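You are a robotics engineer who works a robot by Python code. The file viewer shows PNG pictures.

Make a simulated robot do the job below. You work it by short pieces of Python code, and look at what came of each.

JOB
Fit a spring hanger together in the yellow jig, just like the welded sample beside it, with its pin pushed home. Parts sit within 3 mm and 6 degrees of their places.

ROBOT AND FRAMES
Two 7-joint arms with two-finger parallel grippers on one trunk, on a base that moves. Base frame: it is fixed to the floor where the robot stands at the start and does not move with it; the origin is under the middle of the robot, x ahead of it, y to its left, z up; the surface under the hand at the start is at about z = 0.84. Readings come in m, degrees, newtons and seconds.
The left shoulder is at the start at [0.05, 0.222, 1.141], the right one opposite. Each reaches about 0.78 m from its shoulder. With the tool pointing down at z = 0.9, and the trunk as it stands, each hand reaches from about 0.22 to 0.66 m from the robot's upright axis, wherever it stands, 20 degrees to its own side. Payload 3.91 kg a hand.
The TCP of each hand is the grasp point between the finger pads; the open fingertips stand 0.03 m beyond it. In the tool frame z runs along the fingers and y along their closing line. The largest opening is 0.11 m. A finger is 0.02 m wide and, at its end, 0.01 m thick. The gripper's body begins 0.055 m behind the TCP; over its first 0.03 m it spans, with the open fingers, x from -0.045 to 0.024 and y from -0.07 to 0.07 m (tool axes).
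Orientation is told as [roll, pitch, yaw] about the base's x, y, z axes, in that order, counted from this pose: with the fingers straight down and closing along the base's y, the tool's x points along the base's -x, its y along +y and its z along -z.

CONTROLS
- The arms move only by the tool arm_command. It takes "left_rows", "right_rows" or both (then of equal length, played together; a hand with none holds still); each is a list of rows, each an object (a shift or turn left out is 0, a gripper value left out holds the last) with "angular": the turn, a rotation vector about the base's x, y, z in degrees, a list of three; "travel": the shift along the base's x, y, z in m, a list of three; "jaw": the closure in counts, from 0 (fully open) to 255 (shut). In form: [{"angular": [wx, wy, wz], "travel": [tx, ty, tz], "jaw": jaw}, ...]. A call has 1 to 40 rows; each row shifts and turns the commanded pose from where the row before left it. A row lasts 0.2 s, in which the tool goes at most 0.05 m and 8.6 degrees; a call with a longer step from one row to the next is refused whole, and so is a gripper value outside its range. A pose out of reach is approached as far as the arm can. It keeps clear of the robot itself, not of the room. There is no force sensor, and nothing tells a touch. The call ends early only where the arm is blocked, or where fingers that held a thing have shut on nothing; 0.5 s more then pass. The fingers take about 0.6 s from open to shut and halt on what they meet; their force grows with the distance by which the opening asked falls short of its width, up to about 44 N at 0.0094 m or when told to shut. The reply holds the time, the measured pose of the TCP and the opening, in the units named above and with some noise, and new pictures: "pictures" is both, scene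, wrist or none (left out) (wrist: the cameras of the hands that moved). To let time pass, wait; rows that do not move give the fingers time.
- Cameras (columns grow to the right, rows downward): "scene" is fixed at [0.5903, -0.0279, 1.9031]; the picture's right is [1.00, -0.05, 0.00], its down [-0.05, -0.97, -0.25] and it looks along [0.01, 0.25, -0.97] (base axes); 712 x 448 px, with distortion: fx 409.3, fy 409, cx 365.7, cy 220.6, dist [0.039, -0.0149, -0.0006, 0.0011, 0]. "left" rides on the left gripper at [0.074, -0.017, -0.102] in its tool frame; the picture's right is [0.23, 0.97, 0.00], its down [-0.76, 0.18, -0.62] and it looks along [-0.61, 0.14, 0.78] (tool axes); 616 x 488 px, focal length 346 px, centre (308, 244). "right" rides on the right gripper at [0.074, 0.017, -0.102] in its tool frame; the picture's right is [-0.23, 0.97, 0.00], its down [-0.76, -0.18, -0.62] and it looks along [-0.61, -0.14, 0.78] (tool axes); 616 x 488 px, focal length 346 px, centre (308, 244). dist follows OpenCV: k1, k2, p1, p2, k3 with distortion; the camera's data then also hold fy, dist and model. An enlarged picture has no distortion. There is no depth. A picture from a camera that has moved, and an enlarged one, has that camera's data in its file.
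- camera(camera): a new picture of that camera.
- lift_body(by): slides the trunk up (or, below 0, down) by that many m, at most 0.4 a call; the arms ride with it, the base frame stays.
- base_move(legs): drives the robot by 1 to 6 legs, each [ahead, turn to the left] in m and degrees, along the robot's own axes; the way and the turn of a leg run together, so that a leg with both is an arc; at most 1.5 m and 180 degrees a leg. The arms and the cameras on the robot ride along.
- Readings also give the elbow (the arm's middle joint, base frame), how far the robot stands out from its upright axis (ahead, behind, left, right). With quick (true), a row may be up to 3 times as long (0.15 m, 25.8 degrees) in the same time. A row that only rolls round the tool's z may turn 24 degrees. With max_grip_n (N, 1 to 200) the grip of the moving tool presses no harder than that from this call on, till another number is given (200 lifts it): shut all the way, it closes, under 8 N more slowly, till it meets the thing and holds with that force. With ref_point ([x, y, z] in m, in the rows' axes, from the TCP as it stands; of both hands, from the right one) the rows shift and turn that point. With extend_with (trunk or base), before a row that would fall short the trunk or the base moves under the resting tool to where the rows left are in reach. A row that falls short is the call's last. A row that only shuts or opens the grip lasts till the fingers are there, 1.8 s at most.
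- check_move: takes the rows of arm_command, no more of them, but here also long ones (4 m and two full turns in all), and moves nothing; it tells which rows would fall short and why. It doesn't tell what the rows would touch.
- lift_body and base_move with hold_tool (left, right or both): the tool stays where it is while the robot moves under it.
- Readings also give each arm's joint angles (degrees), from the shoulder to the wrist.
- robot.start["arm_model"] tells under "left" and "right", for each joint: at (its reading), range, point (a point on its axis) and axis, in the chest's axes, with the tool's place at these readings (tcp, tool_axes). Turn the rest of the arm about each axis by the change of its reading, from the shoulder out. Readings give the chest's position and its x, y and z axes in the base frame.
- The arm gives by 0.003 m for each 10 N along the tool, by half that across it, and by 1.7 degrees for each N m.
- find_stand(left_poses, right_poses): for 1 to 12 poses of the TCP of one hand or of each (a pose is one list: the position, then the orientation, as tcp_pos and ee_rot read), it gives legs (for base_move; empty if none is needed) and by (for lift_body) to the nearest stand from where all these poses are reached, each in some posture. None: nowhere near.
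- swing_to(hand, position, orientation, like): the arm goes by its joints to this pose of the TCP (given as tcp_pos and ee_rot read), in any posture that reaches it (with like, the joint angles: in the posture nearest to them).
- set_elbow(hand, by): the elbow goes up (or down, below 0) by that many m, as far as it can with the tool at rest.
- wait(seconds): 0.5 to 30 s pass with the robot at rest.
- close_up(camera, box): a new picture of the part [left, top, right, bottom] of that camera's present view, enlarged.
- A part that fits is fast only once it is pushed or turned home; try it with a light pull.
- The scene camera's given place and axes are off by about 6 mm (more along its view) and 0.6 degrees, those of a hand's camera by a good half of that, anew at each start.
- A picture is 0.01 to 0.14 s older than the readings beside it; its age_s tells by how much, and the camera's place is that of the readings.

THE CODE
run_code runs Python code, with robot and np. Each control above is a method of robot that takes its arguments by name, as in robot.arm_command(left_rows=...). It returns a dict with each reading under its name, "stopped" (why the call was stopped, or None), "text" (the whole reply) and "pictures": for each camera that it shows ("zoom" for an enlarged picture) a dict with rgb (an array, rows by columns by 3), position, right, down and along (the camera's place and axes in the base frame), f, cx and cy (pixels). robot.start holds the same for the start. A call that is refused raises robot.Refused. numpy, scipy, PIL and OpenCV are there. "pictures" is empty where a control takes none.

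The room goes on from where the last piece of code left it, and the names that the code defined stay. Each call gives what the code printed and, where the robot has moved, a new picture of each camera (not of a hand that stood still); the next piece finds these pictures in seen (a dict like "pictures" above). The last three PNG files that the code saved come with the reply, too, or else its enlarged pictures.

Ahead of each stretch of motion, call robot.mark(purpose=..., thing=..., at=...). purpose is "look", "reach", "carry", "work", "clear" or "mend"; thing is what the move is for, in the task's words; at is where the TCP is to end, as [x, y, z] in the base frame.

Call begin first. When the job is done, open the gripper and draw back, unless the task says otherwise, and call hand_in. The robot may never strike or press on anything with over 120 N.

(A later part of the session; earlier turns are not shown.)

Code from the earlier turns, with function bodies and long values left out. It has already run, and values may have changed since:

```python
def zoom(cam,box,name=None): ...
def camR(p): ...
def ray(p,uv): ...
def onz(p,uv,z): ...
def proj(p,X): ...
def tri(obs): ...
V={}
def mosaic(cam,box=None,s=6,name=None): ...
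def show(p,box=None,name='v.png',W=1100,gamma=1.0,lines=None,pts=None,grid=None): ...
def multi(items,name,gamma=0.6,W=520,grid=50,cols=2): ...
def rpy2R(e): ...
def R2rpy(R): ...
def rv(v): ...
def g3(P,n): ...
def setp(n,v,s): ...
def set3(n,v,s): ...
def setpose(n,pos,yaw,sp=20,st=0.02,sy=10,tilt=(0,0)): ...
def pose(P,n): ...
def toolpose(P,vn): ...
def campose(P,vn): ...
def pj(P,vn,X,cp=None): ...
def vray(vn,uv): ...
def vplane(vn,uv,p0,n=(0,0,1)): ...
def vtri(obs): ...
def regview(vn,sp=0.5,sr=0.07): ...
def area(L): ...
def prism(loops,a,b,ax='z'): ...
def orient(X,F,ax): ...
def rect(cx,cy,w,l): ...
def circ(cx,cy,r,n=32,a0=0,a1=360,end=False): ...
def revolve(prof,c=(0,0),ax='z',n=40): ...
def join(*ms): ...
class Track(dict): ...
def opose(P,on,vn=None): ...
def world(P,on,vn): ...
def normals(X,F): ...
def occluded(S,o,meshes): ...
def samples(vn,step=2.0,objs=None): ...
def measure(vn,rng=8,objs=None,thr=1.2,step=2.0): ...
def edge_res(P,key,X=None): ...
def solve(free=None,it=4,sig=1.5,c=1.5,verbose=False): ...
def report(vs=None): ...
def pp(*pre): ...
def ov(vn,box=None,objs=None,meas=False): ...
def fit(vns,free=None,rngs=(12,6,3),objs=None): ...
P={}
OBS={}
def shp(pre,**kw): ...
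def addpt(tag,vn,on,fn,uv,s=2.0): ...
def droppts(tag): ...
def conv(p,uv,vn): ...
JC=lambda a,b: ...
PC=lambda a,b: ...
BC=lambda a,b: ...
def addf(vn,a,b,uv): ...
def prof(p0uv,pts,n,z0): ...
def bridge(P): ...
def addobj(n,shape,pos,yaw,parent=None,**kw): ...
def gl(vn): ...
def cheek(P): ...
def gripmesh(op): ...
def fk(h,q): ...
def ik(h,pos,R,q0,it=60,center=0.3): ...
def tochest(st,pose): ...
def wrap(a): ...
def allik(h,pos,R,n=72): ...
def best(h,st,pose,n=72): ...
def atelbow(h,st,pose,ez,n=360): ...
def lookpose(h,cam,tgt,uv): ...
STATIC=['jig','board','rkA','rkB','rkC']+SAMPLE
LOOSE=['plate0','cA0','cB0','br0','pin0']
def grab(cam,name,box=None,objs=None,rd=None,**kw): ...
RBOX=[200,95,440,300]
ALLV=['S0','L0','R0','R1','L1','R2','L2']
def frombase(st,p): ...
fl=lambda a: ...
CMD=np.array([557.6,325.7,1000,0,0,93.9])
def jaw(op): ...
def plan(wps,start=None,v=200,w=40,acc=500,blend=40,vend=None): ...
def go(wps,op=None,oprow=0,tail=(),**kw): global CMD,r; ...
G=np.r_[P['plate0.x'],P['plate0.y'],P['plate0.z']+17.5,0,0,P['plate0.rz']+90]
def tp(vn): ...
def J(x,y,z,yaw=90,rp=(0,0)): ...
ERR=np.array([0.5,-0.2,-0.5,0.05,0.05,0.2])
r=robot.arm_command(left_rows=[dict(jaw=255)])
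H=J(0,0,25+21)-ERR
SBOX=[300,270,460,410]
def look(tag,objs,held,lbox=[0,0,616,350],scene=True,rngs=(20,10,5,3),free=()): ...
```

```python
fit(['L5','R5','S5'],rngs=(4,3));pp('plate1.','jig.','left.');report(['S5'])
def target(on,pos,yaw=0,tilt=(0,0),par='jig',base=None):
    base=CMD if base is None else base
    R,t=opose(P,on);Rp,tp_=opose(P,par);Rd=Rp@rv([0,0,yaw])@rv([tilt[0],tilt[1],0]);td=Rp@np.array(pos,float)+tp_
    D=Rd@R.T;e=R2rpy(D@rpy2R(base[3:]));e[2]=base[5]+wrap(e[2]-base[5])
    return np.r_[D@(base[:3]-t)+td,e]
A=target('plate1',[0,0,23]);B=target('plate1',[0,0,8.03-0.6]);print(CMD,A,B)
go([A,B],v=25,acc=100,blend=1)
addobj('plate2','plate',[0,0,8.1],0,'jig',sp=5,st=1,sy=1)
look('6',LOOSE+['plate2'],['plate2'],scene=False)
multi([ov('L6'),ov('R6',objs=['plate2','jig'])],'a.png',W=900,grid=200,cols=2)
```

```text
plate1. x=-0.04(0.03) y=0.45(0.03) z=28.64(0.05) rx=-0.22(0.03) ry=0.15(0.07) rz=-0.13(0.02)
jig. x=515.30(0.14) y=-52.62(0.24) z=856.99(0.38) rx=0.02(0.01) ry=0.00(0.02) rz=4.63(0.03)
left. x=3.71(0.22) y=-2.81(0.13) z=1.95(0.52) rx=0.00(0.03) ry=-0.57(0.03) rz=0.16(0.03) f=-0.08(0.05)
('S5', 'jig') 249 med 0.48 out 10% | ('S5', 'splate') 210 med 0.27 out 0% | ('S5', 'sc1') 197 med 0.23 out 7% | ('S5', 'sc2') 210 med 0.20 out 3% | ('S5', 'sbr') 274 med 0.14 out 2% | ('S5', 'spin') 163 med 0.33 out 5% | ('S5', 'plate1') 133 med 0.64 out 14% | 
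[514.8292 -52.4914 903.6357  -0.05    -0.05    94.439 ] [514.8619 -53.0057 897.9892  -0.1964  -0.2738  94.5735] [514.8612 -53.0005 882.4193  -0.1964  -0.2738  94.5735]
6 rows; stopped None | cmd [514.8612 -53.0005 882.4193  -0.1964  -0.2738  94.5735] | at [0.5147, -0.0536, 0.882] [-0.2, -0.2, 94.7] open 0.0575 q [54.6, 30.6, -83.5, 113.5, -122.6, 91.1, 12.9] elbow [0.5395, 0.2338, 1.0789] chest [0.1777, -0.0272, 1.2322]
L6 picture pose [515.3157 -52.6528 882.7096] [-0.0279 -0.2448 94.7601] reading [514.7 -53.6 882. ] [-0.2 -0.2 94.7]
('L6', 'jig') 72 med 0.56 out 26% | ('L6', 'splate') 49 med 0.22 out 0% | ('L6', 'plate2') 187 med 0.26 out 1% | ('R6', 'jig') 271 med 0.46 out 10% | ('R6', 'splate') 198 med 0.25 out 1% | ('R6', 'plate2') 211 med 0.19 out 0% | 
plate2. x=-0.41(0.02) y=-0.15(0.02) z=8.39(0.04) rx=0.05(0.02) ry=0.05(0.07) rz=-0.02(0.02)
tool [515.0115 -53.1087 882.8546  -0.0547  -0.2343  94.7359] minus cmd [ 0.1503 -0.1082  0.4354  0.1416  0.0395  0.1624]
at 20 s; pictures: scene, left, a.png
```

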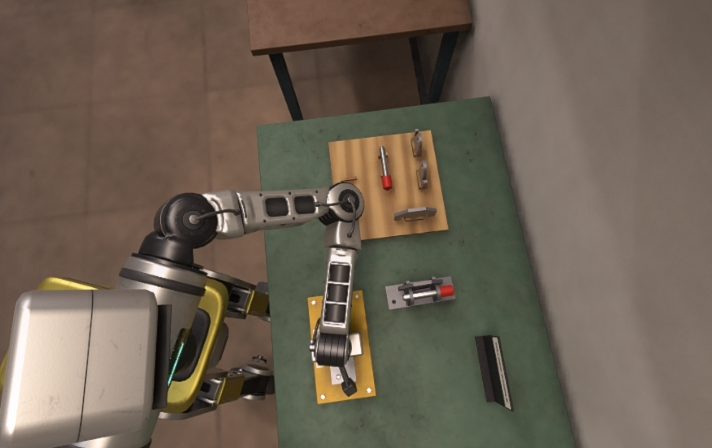

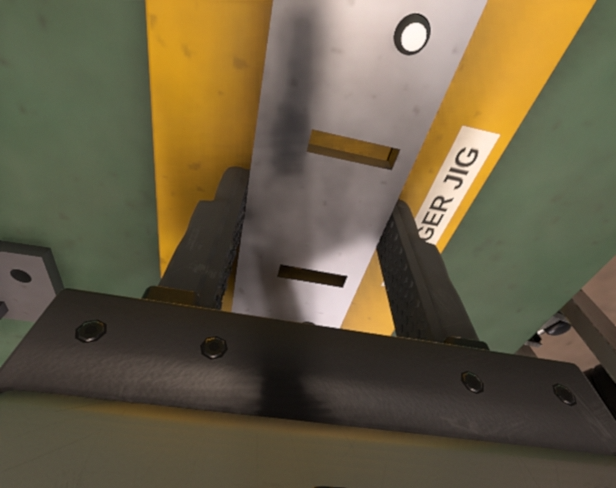

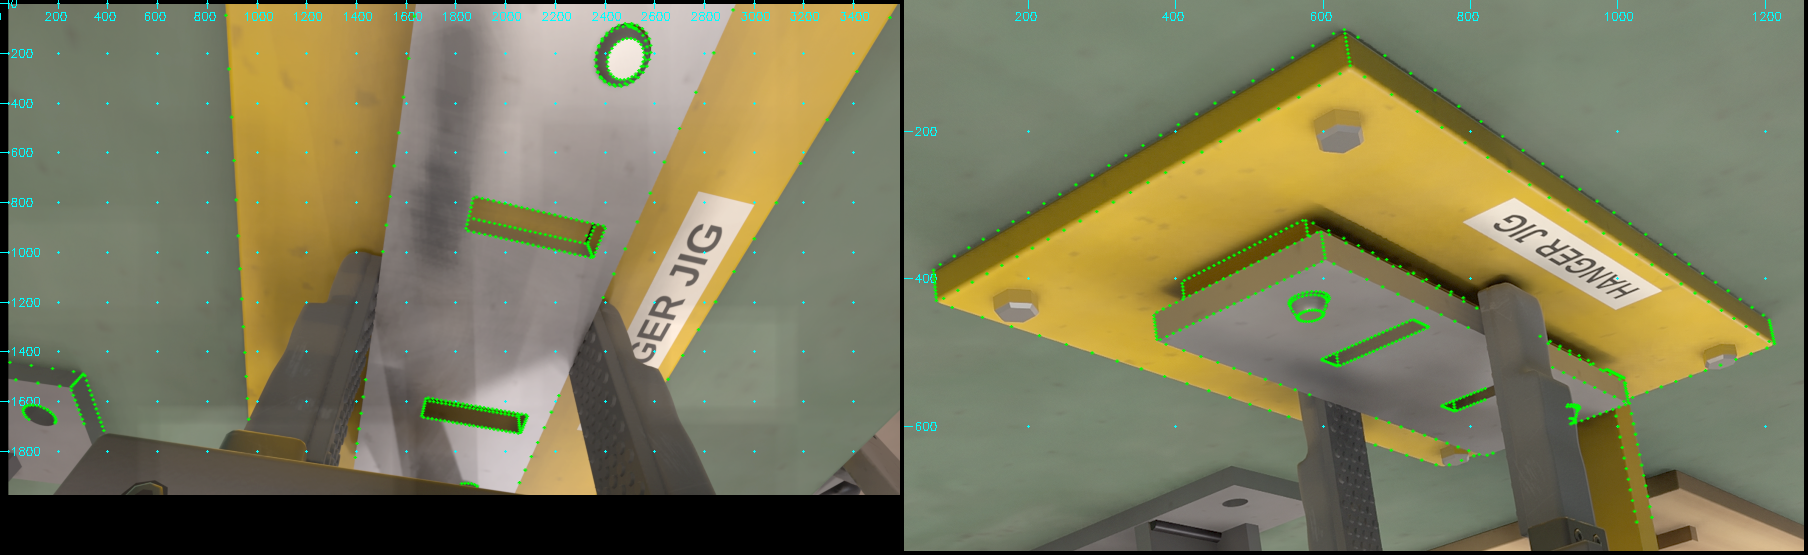

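```python
def O(on,x,y,z,yaw=0):
    R,t=opose(P,on);return np.r_[R@[x,y,z]+t,0,0,np.degrees(np.arctan2(R[1,0],R[0,0]))+yaw]
up=lambda p,z:np.r_[p[:2],z,p[3:]]
ERR=np.array([0.4,0.0,-0.5,0.05,0.05,0.18])
G=O('cA0',-8,0,64.5)-ERR
wps=[up(CMD,1000),up(G,1000),G]
rows,Q=plan(wps,blend=[50,28]);c=robot.check_move(left_rows=rows)['text'];print(G,len(rows),c)
assert 'every row' in c
robot.mark(purpose='clear',thing='base plate',at=fl(CMD[:3]/1000))
r=robot.arm_command(left_rows=[dict(jaw=jaw(76))]);print(r['left_opening'])
robot.mark(purpose='reach',thing='first cheek',at=fl(G[:3]/1000))
go(wps,blend=[50,28],op=32,oprow=5)
grab('left','L7',[0,0,616,350],objs=STATIC+LOOSE,rd=r)
fit(['L7'],free=['L7.'],rngs=(25,10,5,3));report(['L7']);print(tp('L7'),tp('L7')-O('cA0',-8,0,64.5))
addobj('plateJ','plate',[-0.3,0,8.2],0,'jig',sp=2,st=0.05,sy=1)
grab('right','R7',RBOX,objs=STATIC+LOOSE+['plateJ'],holder='L7',tool=toolpose(P,'R2'));regview('R7',0.1,0.02)
grab('scene','S7',SBOX,objs=STATIC+['plateJ'])
fit(['R7','S7'],free=['R7.','plateJ.'],rngs=(5,3));pp('plateJ.')
multi([ov('L7')],'a.png',W=1300,grid=200,cols=1)
```

```text
[744.1349 451.4162 921.3149  -0.05    -0.05    93.8034] 21 every row is in reach
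0.0754
21 rows; stopped None | cmd [744.1349 451.4162 921.3149  -0.05    -0.05    93.8034] | at [0.7439, 0.4503, 0.9221] [0.1, -0.1, 93.7] open 0.032 q [58.6, 71.5, -69.7, 50.5, -91.3, 76.5, -91.6] elbow [0.4691, 0.4037, 1.1797] chest [0.1764, -0.0272, 1.2317]
L7 picture pose [744.7638 450.2578 922.2605] [ 0.0879 -0.0261 93.7192] reading [743.9 450.3 922.1] [ 0.1 -0.1 93.7]
('L7', 'board') 20 med 0.59 out 15% | ('L7', 'rkA') 125 med 1.04 out 4% | ('L7', 'rkB') 24 med 1.21 out 4% | ('L7', 'cA0') 232 med 0.50 out 0% | ('L7', 'cB0') 75 med 1.07 out 14% | ('L7', 'pin0') 86 med 0.39 out 4% | 
[744.016  450.5333 922.0007   0.1346  -0.0498  93.7685] [-0.5189 -0.8829  1.1858  0.1346 -0.0498 -0.2148]
plateJ. x=-0.42(0.04) y=-0.19(0.04) z=8.29(0.04) rx=-0.02(0.02) ry=0.02(0.04) rz=0.02(0.04)
at 25 s; pictures: scene, left, a.png
```

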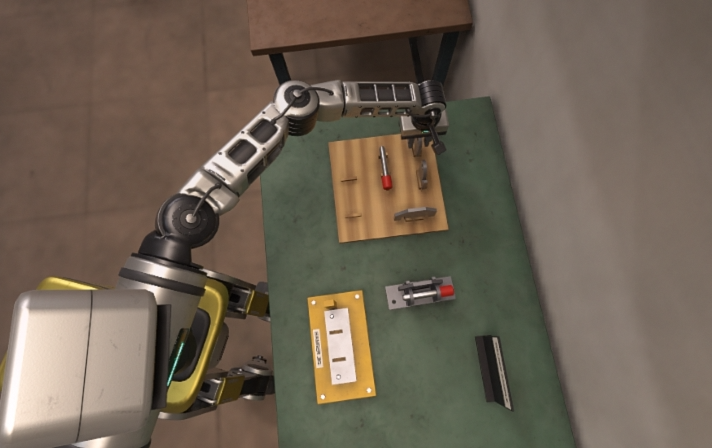

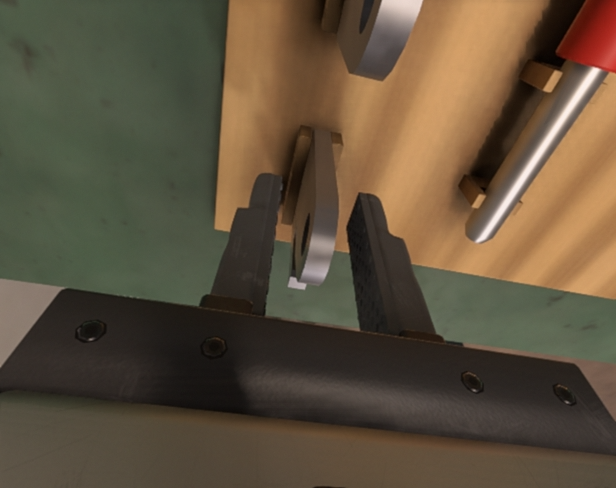

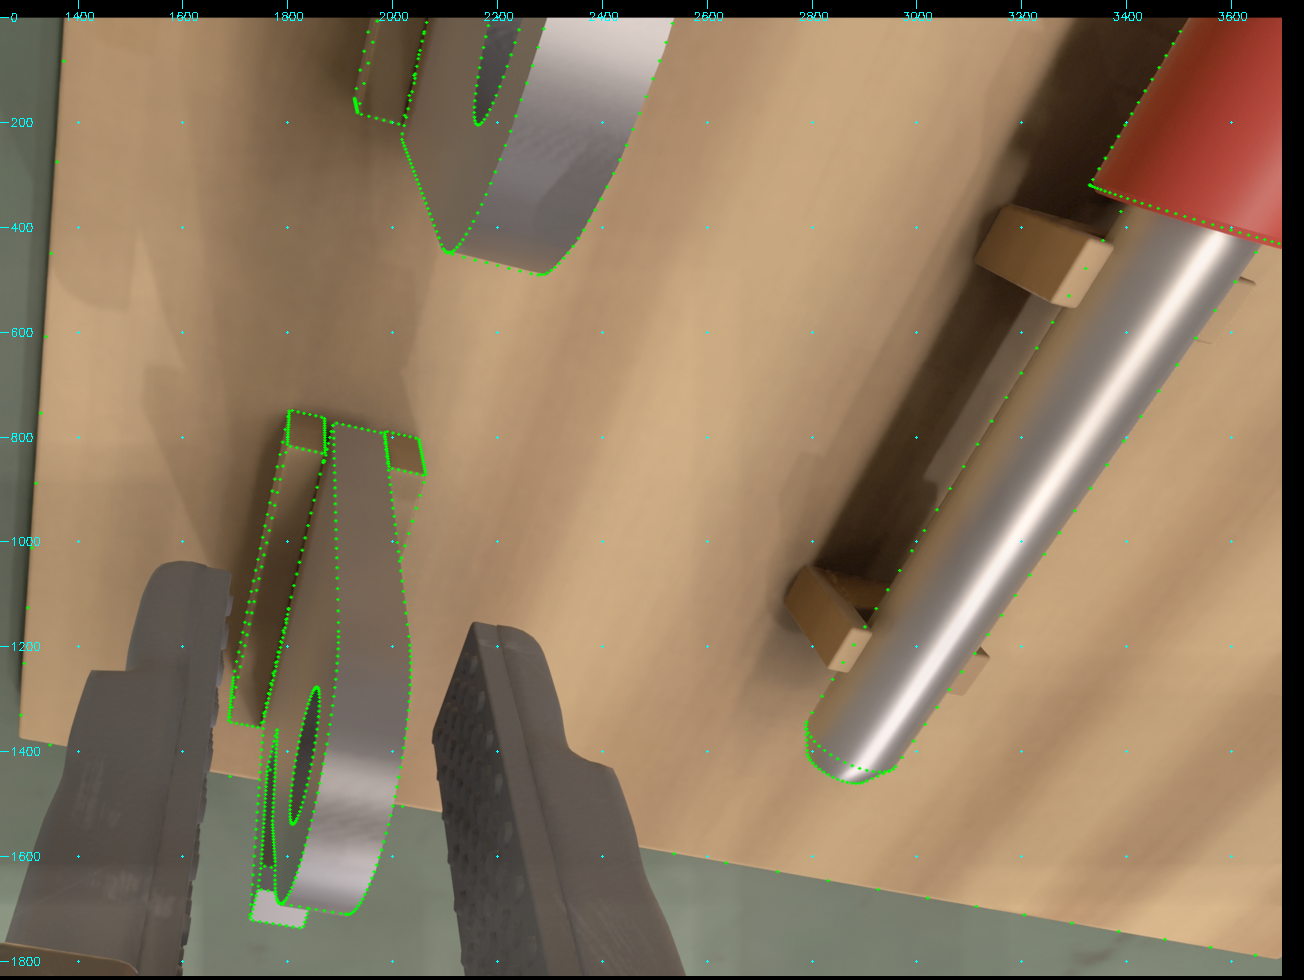

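```python
fit(['L7'],rngs=(4,3));d=tp('L7')-O('cA0',-8,0,64.5);print(d)
ERR=np.array([0.3,0.0,-0.3,0.05,0.1,0.0])
H=O('plateJ',-8.9,32,65.7+14)-ERR
wps=[up(CMD,1030),up(H,1030),H]
rows,Q=plan(wps,blend=[45,35]);c=robot.check_move(left_rows=rows)['text'];print(H,len(rows),c)
assert 'every row' in c
robot.mark(purpose='carry',thing='first cheek',at=fl(O('plateJ',-8.9,32,65.7)[:3]/1000))
r=robot.arm_command(left_rows=[dict(jaw=255)]);print(r['left_opening'],r['stopped'])
assert 0.004<r['left_opening']<0.010
go(wps,blend=[45,35])
```

```text
[-0.5419 -0.8697  1.0745  0.1314 -0.0743 -0.1533]
[503.2075 -21.7051 945.2174  -0.05    -0.1      4.6401] 21 every row is in reach
0.008 None
21 rows; stopped None | cmd [503.2075 -21.7051 945.2174  -0.05    -0.1      4.6401] | at [0.5015, -0.0221, 0.9452] [0.1, 0.1, 4.8] open 0.0082 q [62.9, 37.3, -83.3, 125.8, -113.1, 94.2, -71.7] elbow [0.5514, 0.2627, 1.1216] chest [0.1762, -0.0271, 1.231]
at 31 s; pictures: scene, left
```

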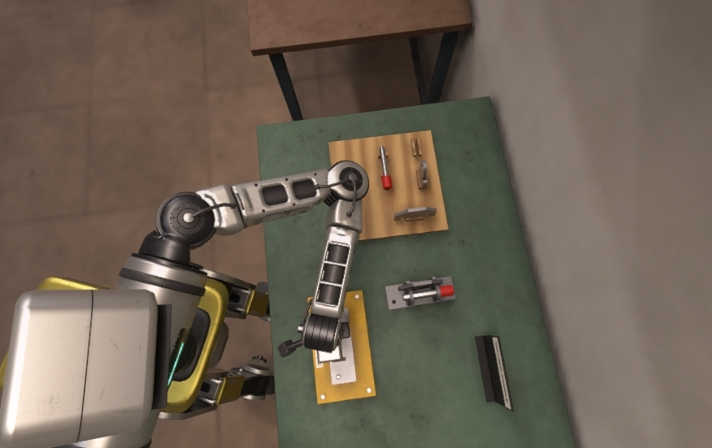

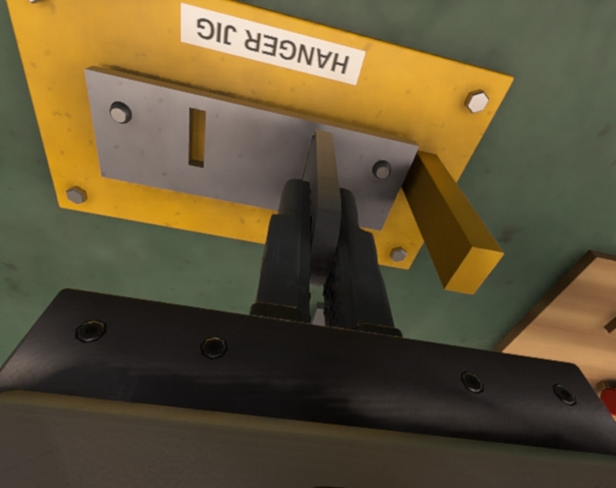

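```python
LOOSE.remove('cA0')
shp('ck_',tx=(-6,1),tl=(32,1),td=(7.4,0.5),tc=(2,1),tcz=(2.5,1))
addobj('cA1','cheek',[-1,32,14],0,'plateJ',sp=5,st=1,sy=1)
look('8',LOOSE+['plateJ','cA1'],['cA1'],lbox=[0,0,530,330],scene=False,free=['ck_t'])
pp('ck_')
multi([ov('L8',objs=['cA1']),ov('R8',objs=['cA1'])],'a.png',W=1100,grid=100,cols=2)
b=ov('R8',objs=['cA1'])[1]
multi([(V['R8'],[b[0],b[1]-30,b[2],b[1]+150]),(V['L8'],[1750,720,2050,1120])],'b.png',W=900,grid=50,cols=2,gamma=0.5)
```

```text
L8 picture pose [503.6037 -22.2968 943.4792] [0.0242 0.0991 4.8212] reading [501.5 -22.1 945.2] [0.1 0.1 4.8]
('L8', 'jig') 300 med 0.73 out 17% | ('L8', 'splate') 2 med 0.29 out 0% | ('L8', 'plateJ') 233 med 0.36 out 0% | ('L8', 'cA1') 86 med 0.12 out 1% | ('R8', 'jig') 323 med 0.40 out 8% | ('R8', 'splate') 215 med 0.15 out 0% | ('R8', 'plateJ') 248 med 0.13 out 0% | ('R8', 'cA1') 198 med 0.21 out 0% | 
cA1. x=-2.16(0.06) y=31.63(0.05) z=13.22(0.07) rx=-0.00(0.04) ry=0.15(0.09) rz=0.13(0.09)
tool [501.5577 -22.2956 943.8136  -0.0403   0.0708   4.7896] minus cmd [-1.6498 -0.5905 -1.4038  0.0097  0.1708  0.1495]
ck_ t=8.08(0.01) x0=-28.09(0.04) x1=28.96(0.04) hx=-10.09(0.04) hz=61.91(0.05) hr=8.32(0.02) R=17.89(0.02) nx=16.24(0.04) nw=8.50(0.06) nb=26.15(0.10) hh=52.08(0.07) c=1.90(0.07) cz=3.01(0.10) tx=-6.70(0.18) tl=29.50(0.36) td=7.43(0.11) tc=1.00(0.31) tcz=3.83(0.80) k=49.16(0.29)
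at 31 s; pictures: a.png, b.png
```

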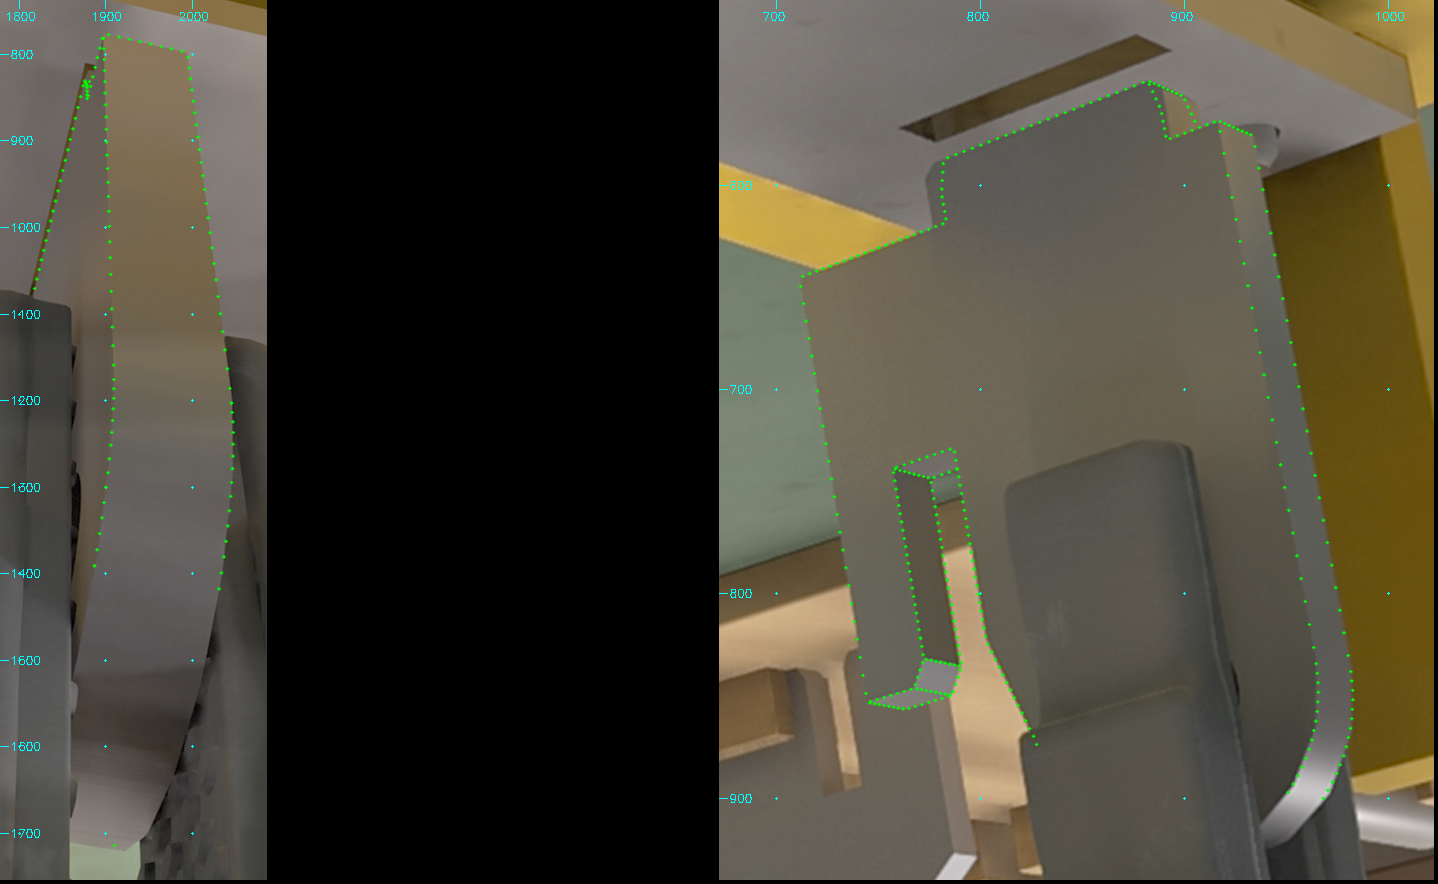

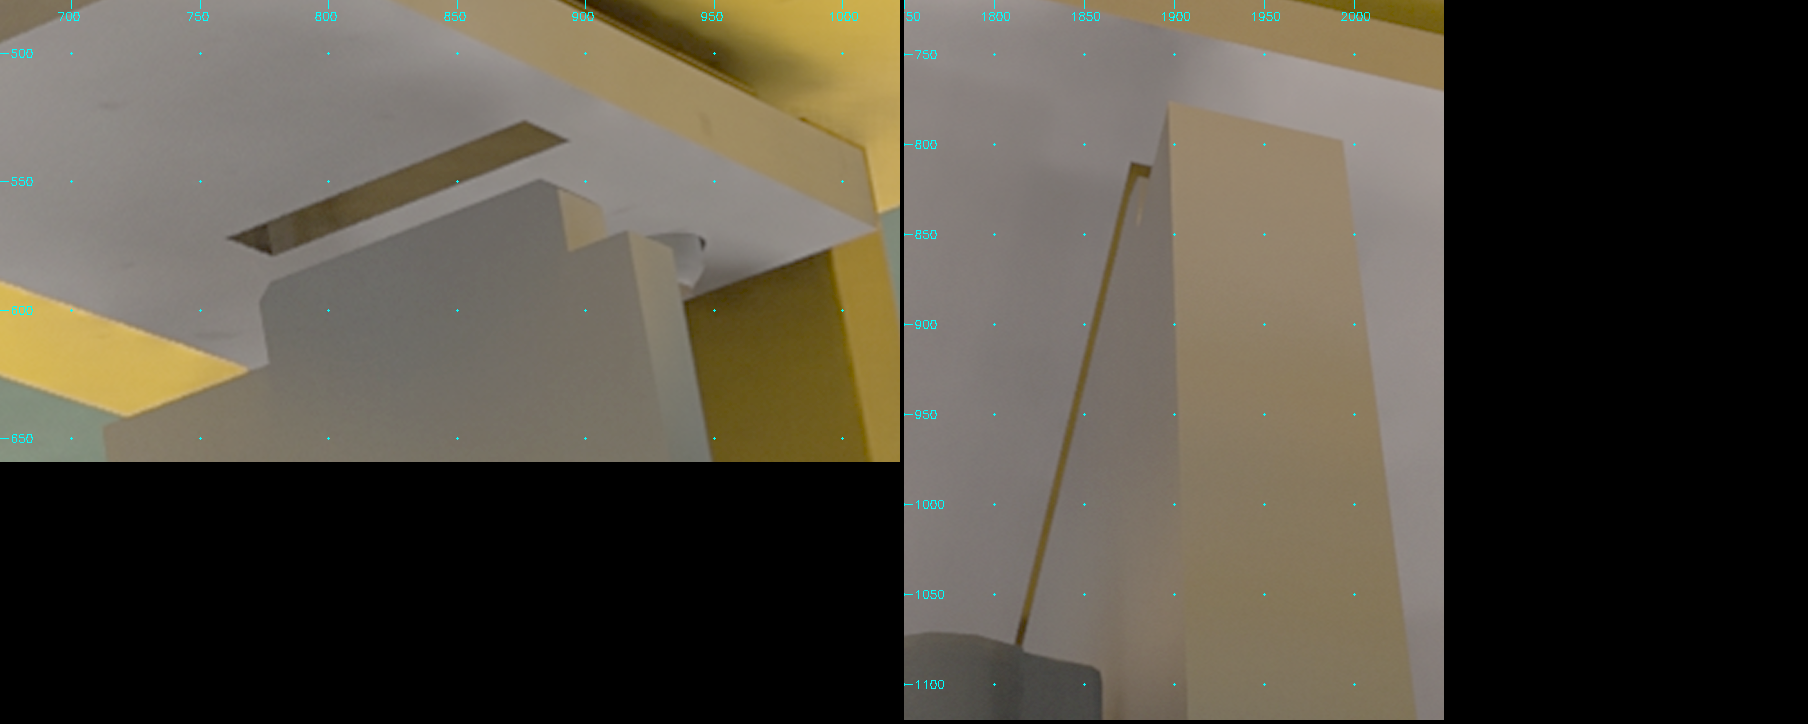

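```python
shp('ck_',tx=(-6,0.1),tl=(32,0.1),td=(7.4,0.3),tc=(1.5,0.3),tcz=(1.5,0.3))
for vn in [v for v in V if any(k[0]==v for k in OBS)]: measure(vn,3)
solve();fit(['L8','R8'],rngs=(3,));pp('ck_','pl_','plateJ.','cA1.','left.')
A=target('cA1',[0,32,8.6],par='plateJ');print(A-CMD)
go([A],v=15,acc=60)
addobj('cA2','cheek',[0,32,8.6],0,'plateJ',sp=5,st=1,sy=1)
look('9',LOOSE+['plateJ','cA2'],['cA2'],lbox=[0,0,530,330],scene=False)
multi([ov('L9',[1750,720,2050,1120]),ov('R9',[680,470,1020,700])],'b.png',W=900,grid=50,cols=2,gamma=0.5)
```

```text
ck_ t=8.08(0.01) x0=-28.07(0.04) x1=28.95(0.04) hx=-10.09(0.04) hz=61.89(0.04) hr=8.32(0.02) R=17.90(0.02) nx=16.24(0.04) nw=8.52(0.05) nb=26.11(0.09) hh=52.06(0.06) c=1.90(0.07) cz=3.03(0.09) tx=-6.02(0.08) tl=31.99(0.09) td=7.48(0.10) tc=1.55(0.28) tcz=1.21(0.17) k=49.02(0.26)
pl_ w=58.05(0.03) l=170.02(0.08) t=8.05(0.02) hx=-11.99(0.01) hy=69.98(0.03) hr=5.37(0.01) sx=-6.00(0.01) sy=32.00(0.02) sl=32.50(0.03) sw=8.49(0.01)
plateJ. x=-0.33(0.02) y=-0.19(0.02) z=8.27(0.04) rx=-0.02(0.02) ry=0.01(0.03) rz=-0.01(0.02)
cA1. x=-2.26(0.07) y=31.64(0.05) z=13.27(0.07) rx=0.02(0.04) ry=0.18(0.10) rz=0.17(0.10)
left. x=3.78(0.19) y=-2.87(0.11) z=2.08(0.43) rx=-0.01(0.02) ry=-0.56(0.03) rz=0.17(0.03) f=-0.08(0.04)
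[ 2.0092  0.5679 -4.6934 -0.0209 -0.1792 -0.1692]
4 rows; stopped None | cmd [505.2167 -21.1372 940.5239  -0.0709  -0.2792   4.4709] | at [0.5035, -0.0222, 0.9395] [0.0, -0.3, 4.7] open 0.0082 q [62.7, 37.5, -83.7, 125.4, -114.0, 93.7, -72.0] elbow [0.5526, 0.2622, 1.1207] chest [0.1762, -0.0271, 1.231]
L9 picture pose [503.9703 -23.3268 941.0672] [-0.0752 -0.3765  4.8021] reading [503.5 -22.2 939.5] [ 0.  -0.3  4.7]
('L9', 'jig') 296 med 0.48 out 6% | ('L9', 'plateJ') 220 med 0.20 out 0% | ('L9', 'cA2') 91 med 0.17 out 0% | ('R9', 'jig') 334 med 0.37 out 9% | ('R9', 'splate') 216 med 0.18 out 0% | ('R9', 'plateJ') 231 med 0.17 out 0% | ('R9', 'cA2') 205 med 0.19 out 0% | 
cA2. x=0.45(0.06) y=31.56(0.04) z=9.39(0.06) rx=-0.05(0.03) ry=-0.20(0.09) rz=0.05(0.09)
tool [503.9501 -22.0416 939.961   -0.0466  -0.3301   4.8074] minus cmd [-1.2666 -0.9044 -0.5629  0.0242 -0.0509  0.3365]
at 32 s; pictures: scene, left, b.png
```

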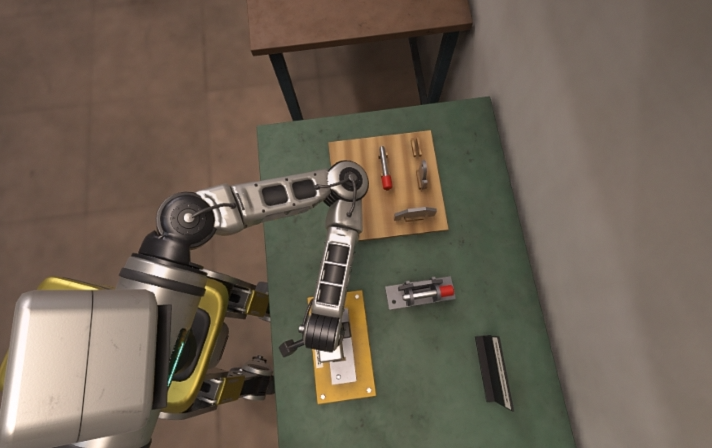

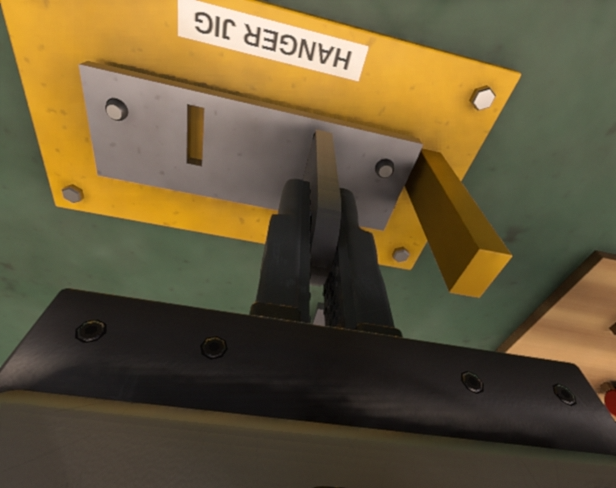

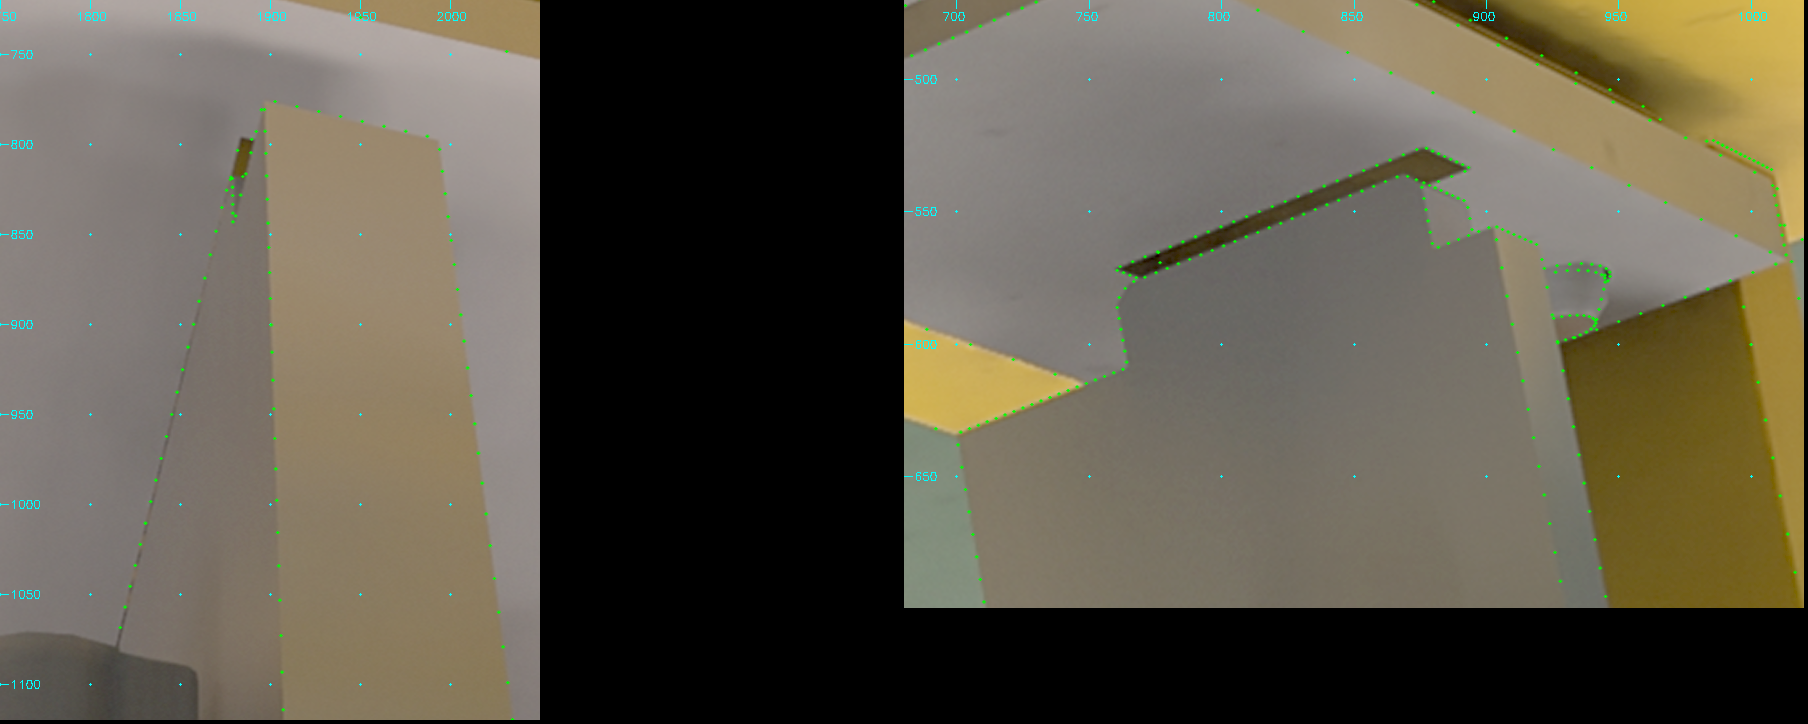

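```python
A=target('cA2',[0,32,8.7],par='plateJ',tilt=(-0.05,-0.1),yaw=0.05);B=target('cA2',[0,32,6.2],par='plateJ',tilt=(-0.05,-0.1),yaw=0.05);print(B-CMD)
go([A,B],v=5,acc=40,blend=0.2)
addobj('cA3','cheek',[0,32,6.8],0,'plateJ',sp=5,st=1,sy=1)
look('10',LOOSE+['plateJ','cA3'],['cA3'],lbox=[0,0,530,330],scene=False)
multi([ov('L10',[1750,720,2050,1120]),ov('R10',[680,470,1020,700])],'b.png',W=900,grid=50,cols=2,gamma=0.5)
```

```text
[-0.3689  0.4193 -3.1721 -0.005   0.1007 -0.001 ]
5 rows; stopped None | cmd [504.8478 -20.7179 937.3519  -0.0759  -0.1784   4.4699] | at [0.505, -0.0219, 0.9374] [-0.1, -0.3, 4.7] open 0.0082 q [62.5, 37.7, -83.8, 125.4, -114.3, 93.5, -72.2] elbow [0.5502, 0.2616, 1.12] chest [0.1761, -0.0271, 1.231]
L10 picture pose [506.1263 -20.8934 938.6922] [-0.1358 -0.4095  4.8304] reading [505.  -21.9 937.4] [-0.1 -0.3  4.7]
('L10', 'jig') 295 med 0.45 out 7% | ('L10', 'splate') 2 med 0.59 out 0% | ('L10', 'plateJ') 233 med 0.19 out 1% | ('L10', 'cA3') 91 med 0.11 out 0% | ('R10', 'jig') 331 med 0.35 out 9% | ('R10', 'splate') 214 med 0.17 out 0% | ('R10', 'plateJ') 227 med 0.19 out 0% | ('R10', 'cA3') 205 med 0.22 out 0% | 
cA3. x=0.68(0.06) y=32.56(0.04) z=7.48(0.06) rx=-0.06(0.03) ry=-0.26(0.09) rz=0.15(0.09)
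tool [504.0372 -21.0591 938.0856  -0.0898  -0.3322   4.7889] minus cmd [-0.8106 -0.3412  0.7337 -0.0139 -0.1538  0.319 ]
at 33 s; pictures: scene, b.png
```

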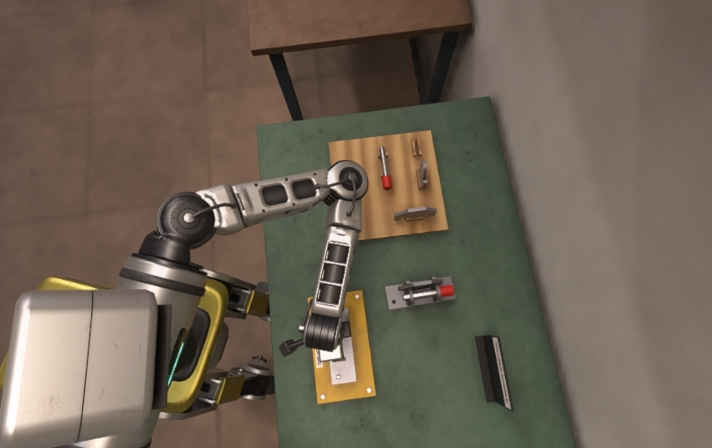

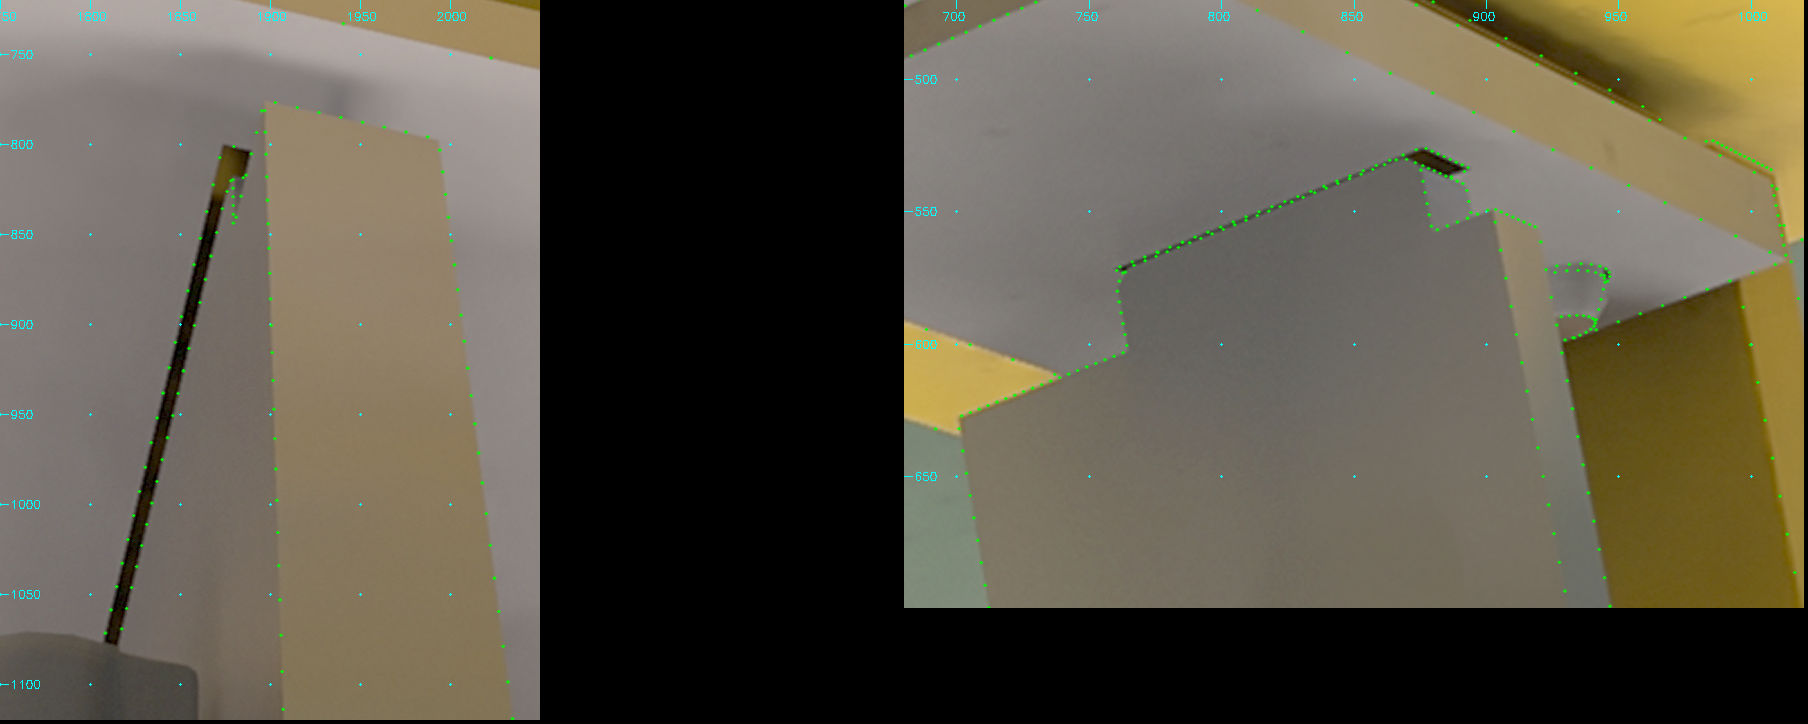

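```python
for n in('R5','R6','R7','R8','R9','R10'): print(n,tp(n))
def dJ(x,y,z): return np.r_[pose(P,'jig')[0]@[x,y,z],0,0,0]
go([CMD+dJ(-0.6,-0.9,-0.2)],v=1.5,acc=10)
addobj('cA4','cheek',[0,32,6.8],0,'plateJ',sp=5,st=1,sy=1)
look('11',LOOSE+['plateJ','cA4'],['cA4'],lbox=[0,0,530,330],scene=False)
multi([ov('L11',[1750,720,2050,1120]),ov('R11',[680,470,1020,700])],'b.png',W=900,grid=50,cols=2,gamma=0.5)
```

```text
R5 [ 382.3441 -342.9497 1009.0184    0.1671  -40.0126   68.5242]
R6 [ 382.3893 -343.02   1009.13      0.1835  -39.9967   68.5146]
R7 [ 382.2343 -343.0001 1009.1861    0.175   -40.0075   68.5247]
R8 [ 382.2977 -343.1127 1009.1426    0.1723  -40.0022   68.5347]
R9 [ 382.3067 -343.1204 1009.1766    0.1686  -40.0102   68.538 ]
R10 [ 382.2829 -343.1039 1009.1998    0.1704  -40.0052   68.5377]
5 rows; stopped None | cmd [504.3222 -21.6632 937.1514  -0.0759  -0.1784   4.4699] | at [0.5042, -0.0215, 0.937] [0.0, -0.3, 4.7] open 0.0082 q [62.4, 37.4, -83.9, 125.2, -114.3, 93.5, -72.2] elbow [0.5515, 0.2649, 1.117] chest [0.1762, -0.0271, 1.231]
L11 picture pose [505.2715 -21.1303 937.8673] [-0.0156 -0.3629  4.7179] reading [504.2 -21.5 937. ] [ 0.  -0.3  4.7]
('L11', 'jig') 292 med 0.45 out 6% | ('L11', 'plateJ') 219 med 0.20 out 0% | ('L11', 'cA4') 78 med 0.14 out 1% | ('R11', 'jig') 333 med 0.35 out 8% | ('R11', 'splate') 214 med 0.17 out 0% | ('R11', 'plateJ') 224 med 0.17 out 0% | ('R11', 'cA4') 190 med 0.14 out 0% | 
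cA4. x=0.33(0.07) y=31.72(0.07) z=7.02(0.07) rx=0.00(0.04) ry=-0.19(0.09) rz=0.12(0.12)
tool [503.8244 -21.9861 937.5915  -0.0267  -0.301    4.7708] minus cmd [-0.4979 -0.3229  0.4401  0.0492 -0.1226  0.3009]
at 34 s; pictures: scene, b.png
```

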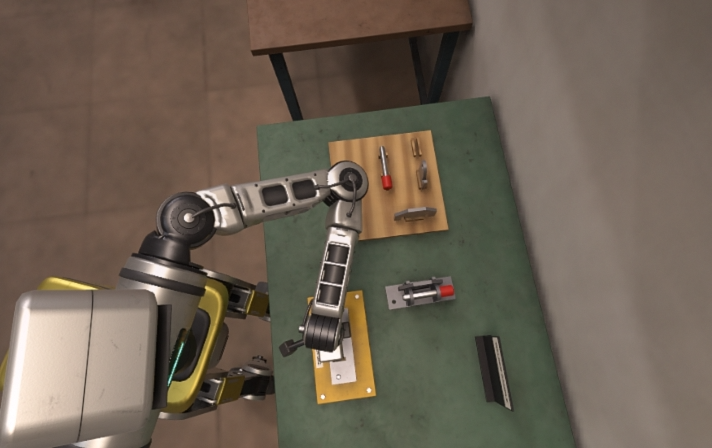

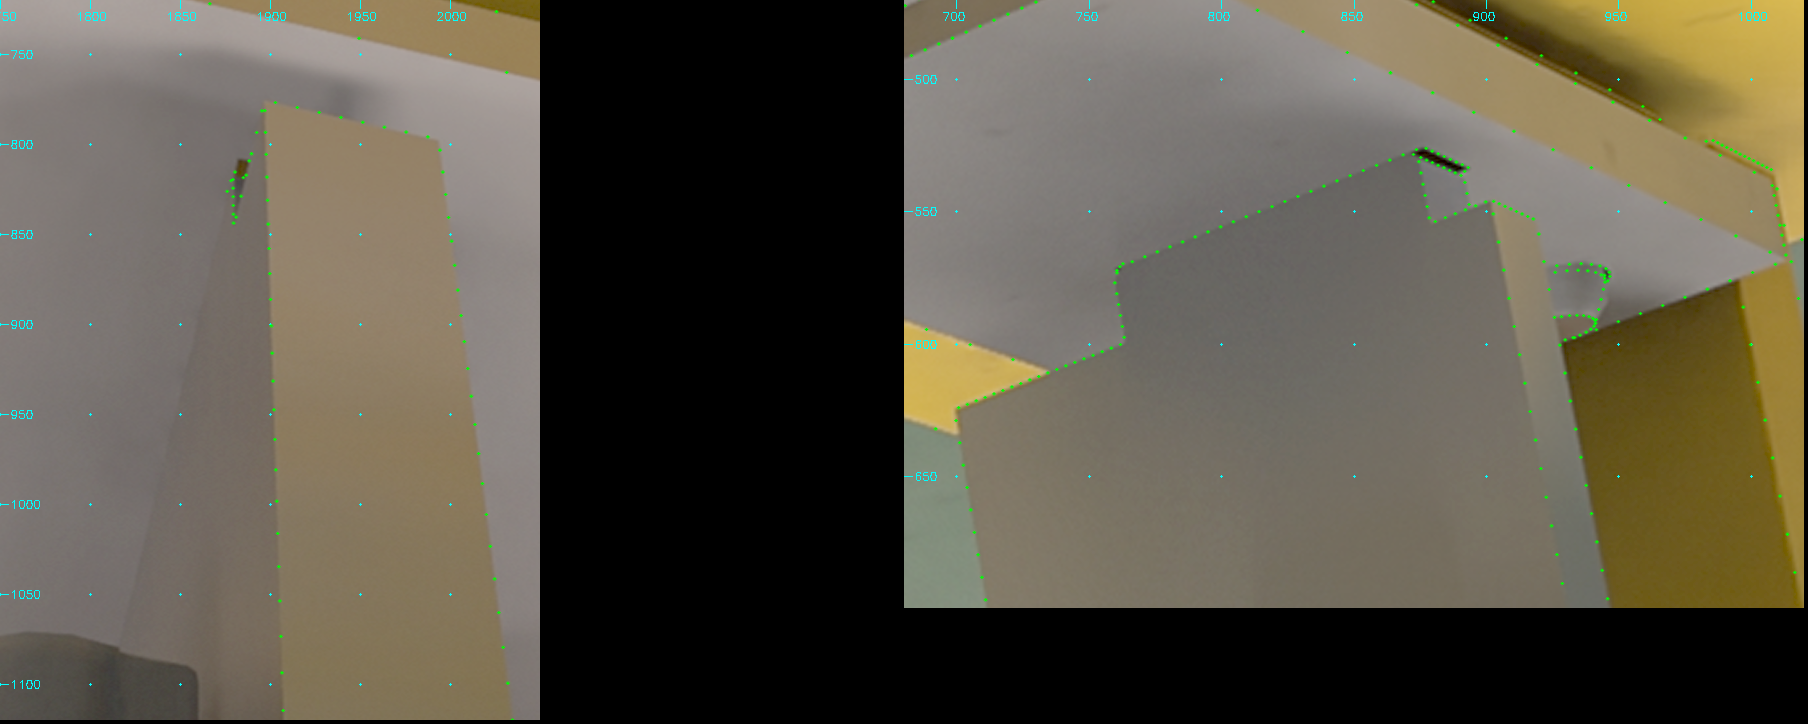

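```python
go([CMD+dJ(-0.25,0.2,-8.5)],v=10,acc=40)
addobj('cA5','cheek',[0,32,0.3],0,'plateJ',sp=5,st=1,sy=1)
look('12',LOOSE+['plateJ','cA5'],['cA5'],lbox=[0,0,560,330],scene=False)
multi([ov('L12',[1750,720,2050,1120]),ov('R12',[680,470,1020,700])],'b.png',W=900,grid=50,cols=2,gamma=0.5)
```

```text
6 rows; stopped None | cmd [504.0572 -21.4803 928.6515  -0.0759  -0.1784   4.4699] | at [0.5027, -0.0217, 0.9295] [-0.1, -0.2, 4.6] open 0.0082 q [61.7, 37.5, -84.6, 124.7, -115.4, 92.7, -72.4] elbow [0.5507, 0.2637, 1.1139] chest [0.176, -0.0271, 1.2311]
L12 picture pose [504.9464 -22.5832 931.3652] [-0.0275 -0.2875  4.7017] reading [502.7 -21.7 929.5] [-0.1 -0.2  4.6]
('L12', 'jig') 292 med 0.45 out 9% | ('L12', 'plateJ') 225 med 0.38 out 0% | ('L12', 'cA5') 75 med 0.18 out 0% | ('R12', 'jig') 331 med 0.35 out 9% | ('R12', 'splate') 214 med 0.16 out 0% | ('R12', 'plateJ') 218 med 0.12 out 0% | ('R12', 'cA5') 176 med 0.14 out 0% | 
cA5. x=-0.15(0.07) y=31.96(0.07) z=-0.01(0.08) rx=-0.06(0.04) ry=-0.14(0.10) rz=0.12(0.12)
tool [503.3308 -21.7307 930.5691  -0.086   -0.2546   4.7618] minus cmd [-0.7264 -0.2504  1.9175 -0.0101 -0.0762  0.2919]
at 36 s; pictures: scene, left, b.png
```

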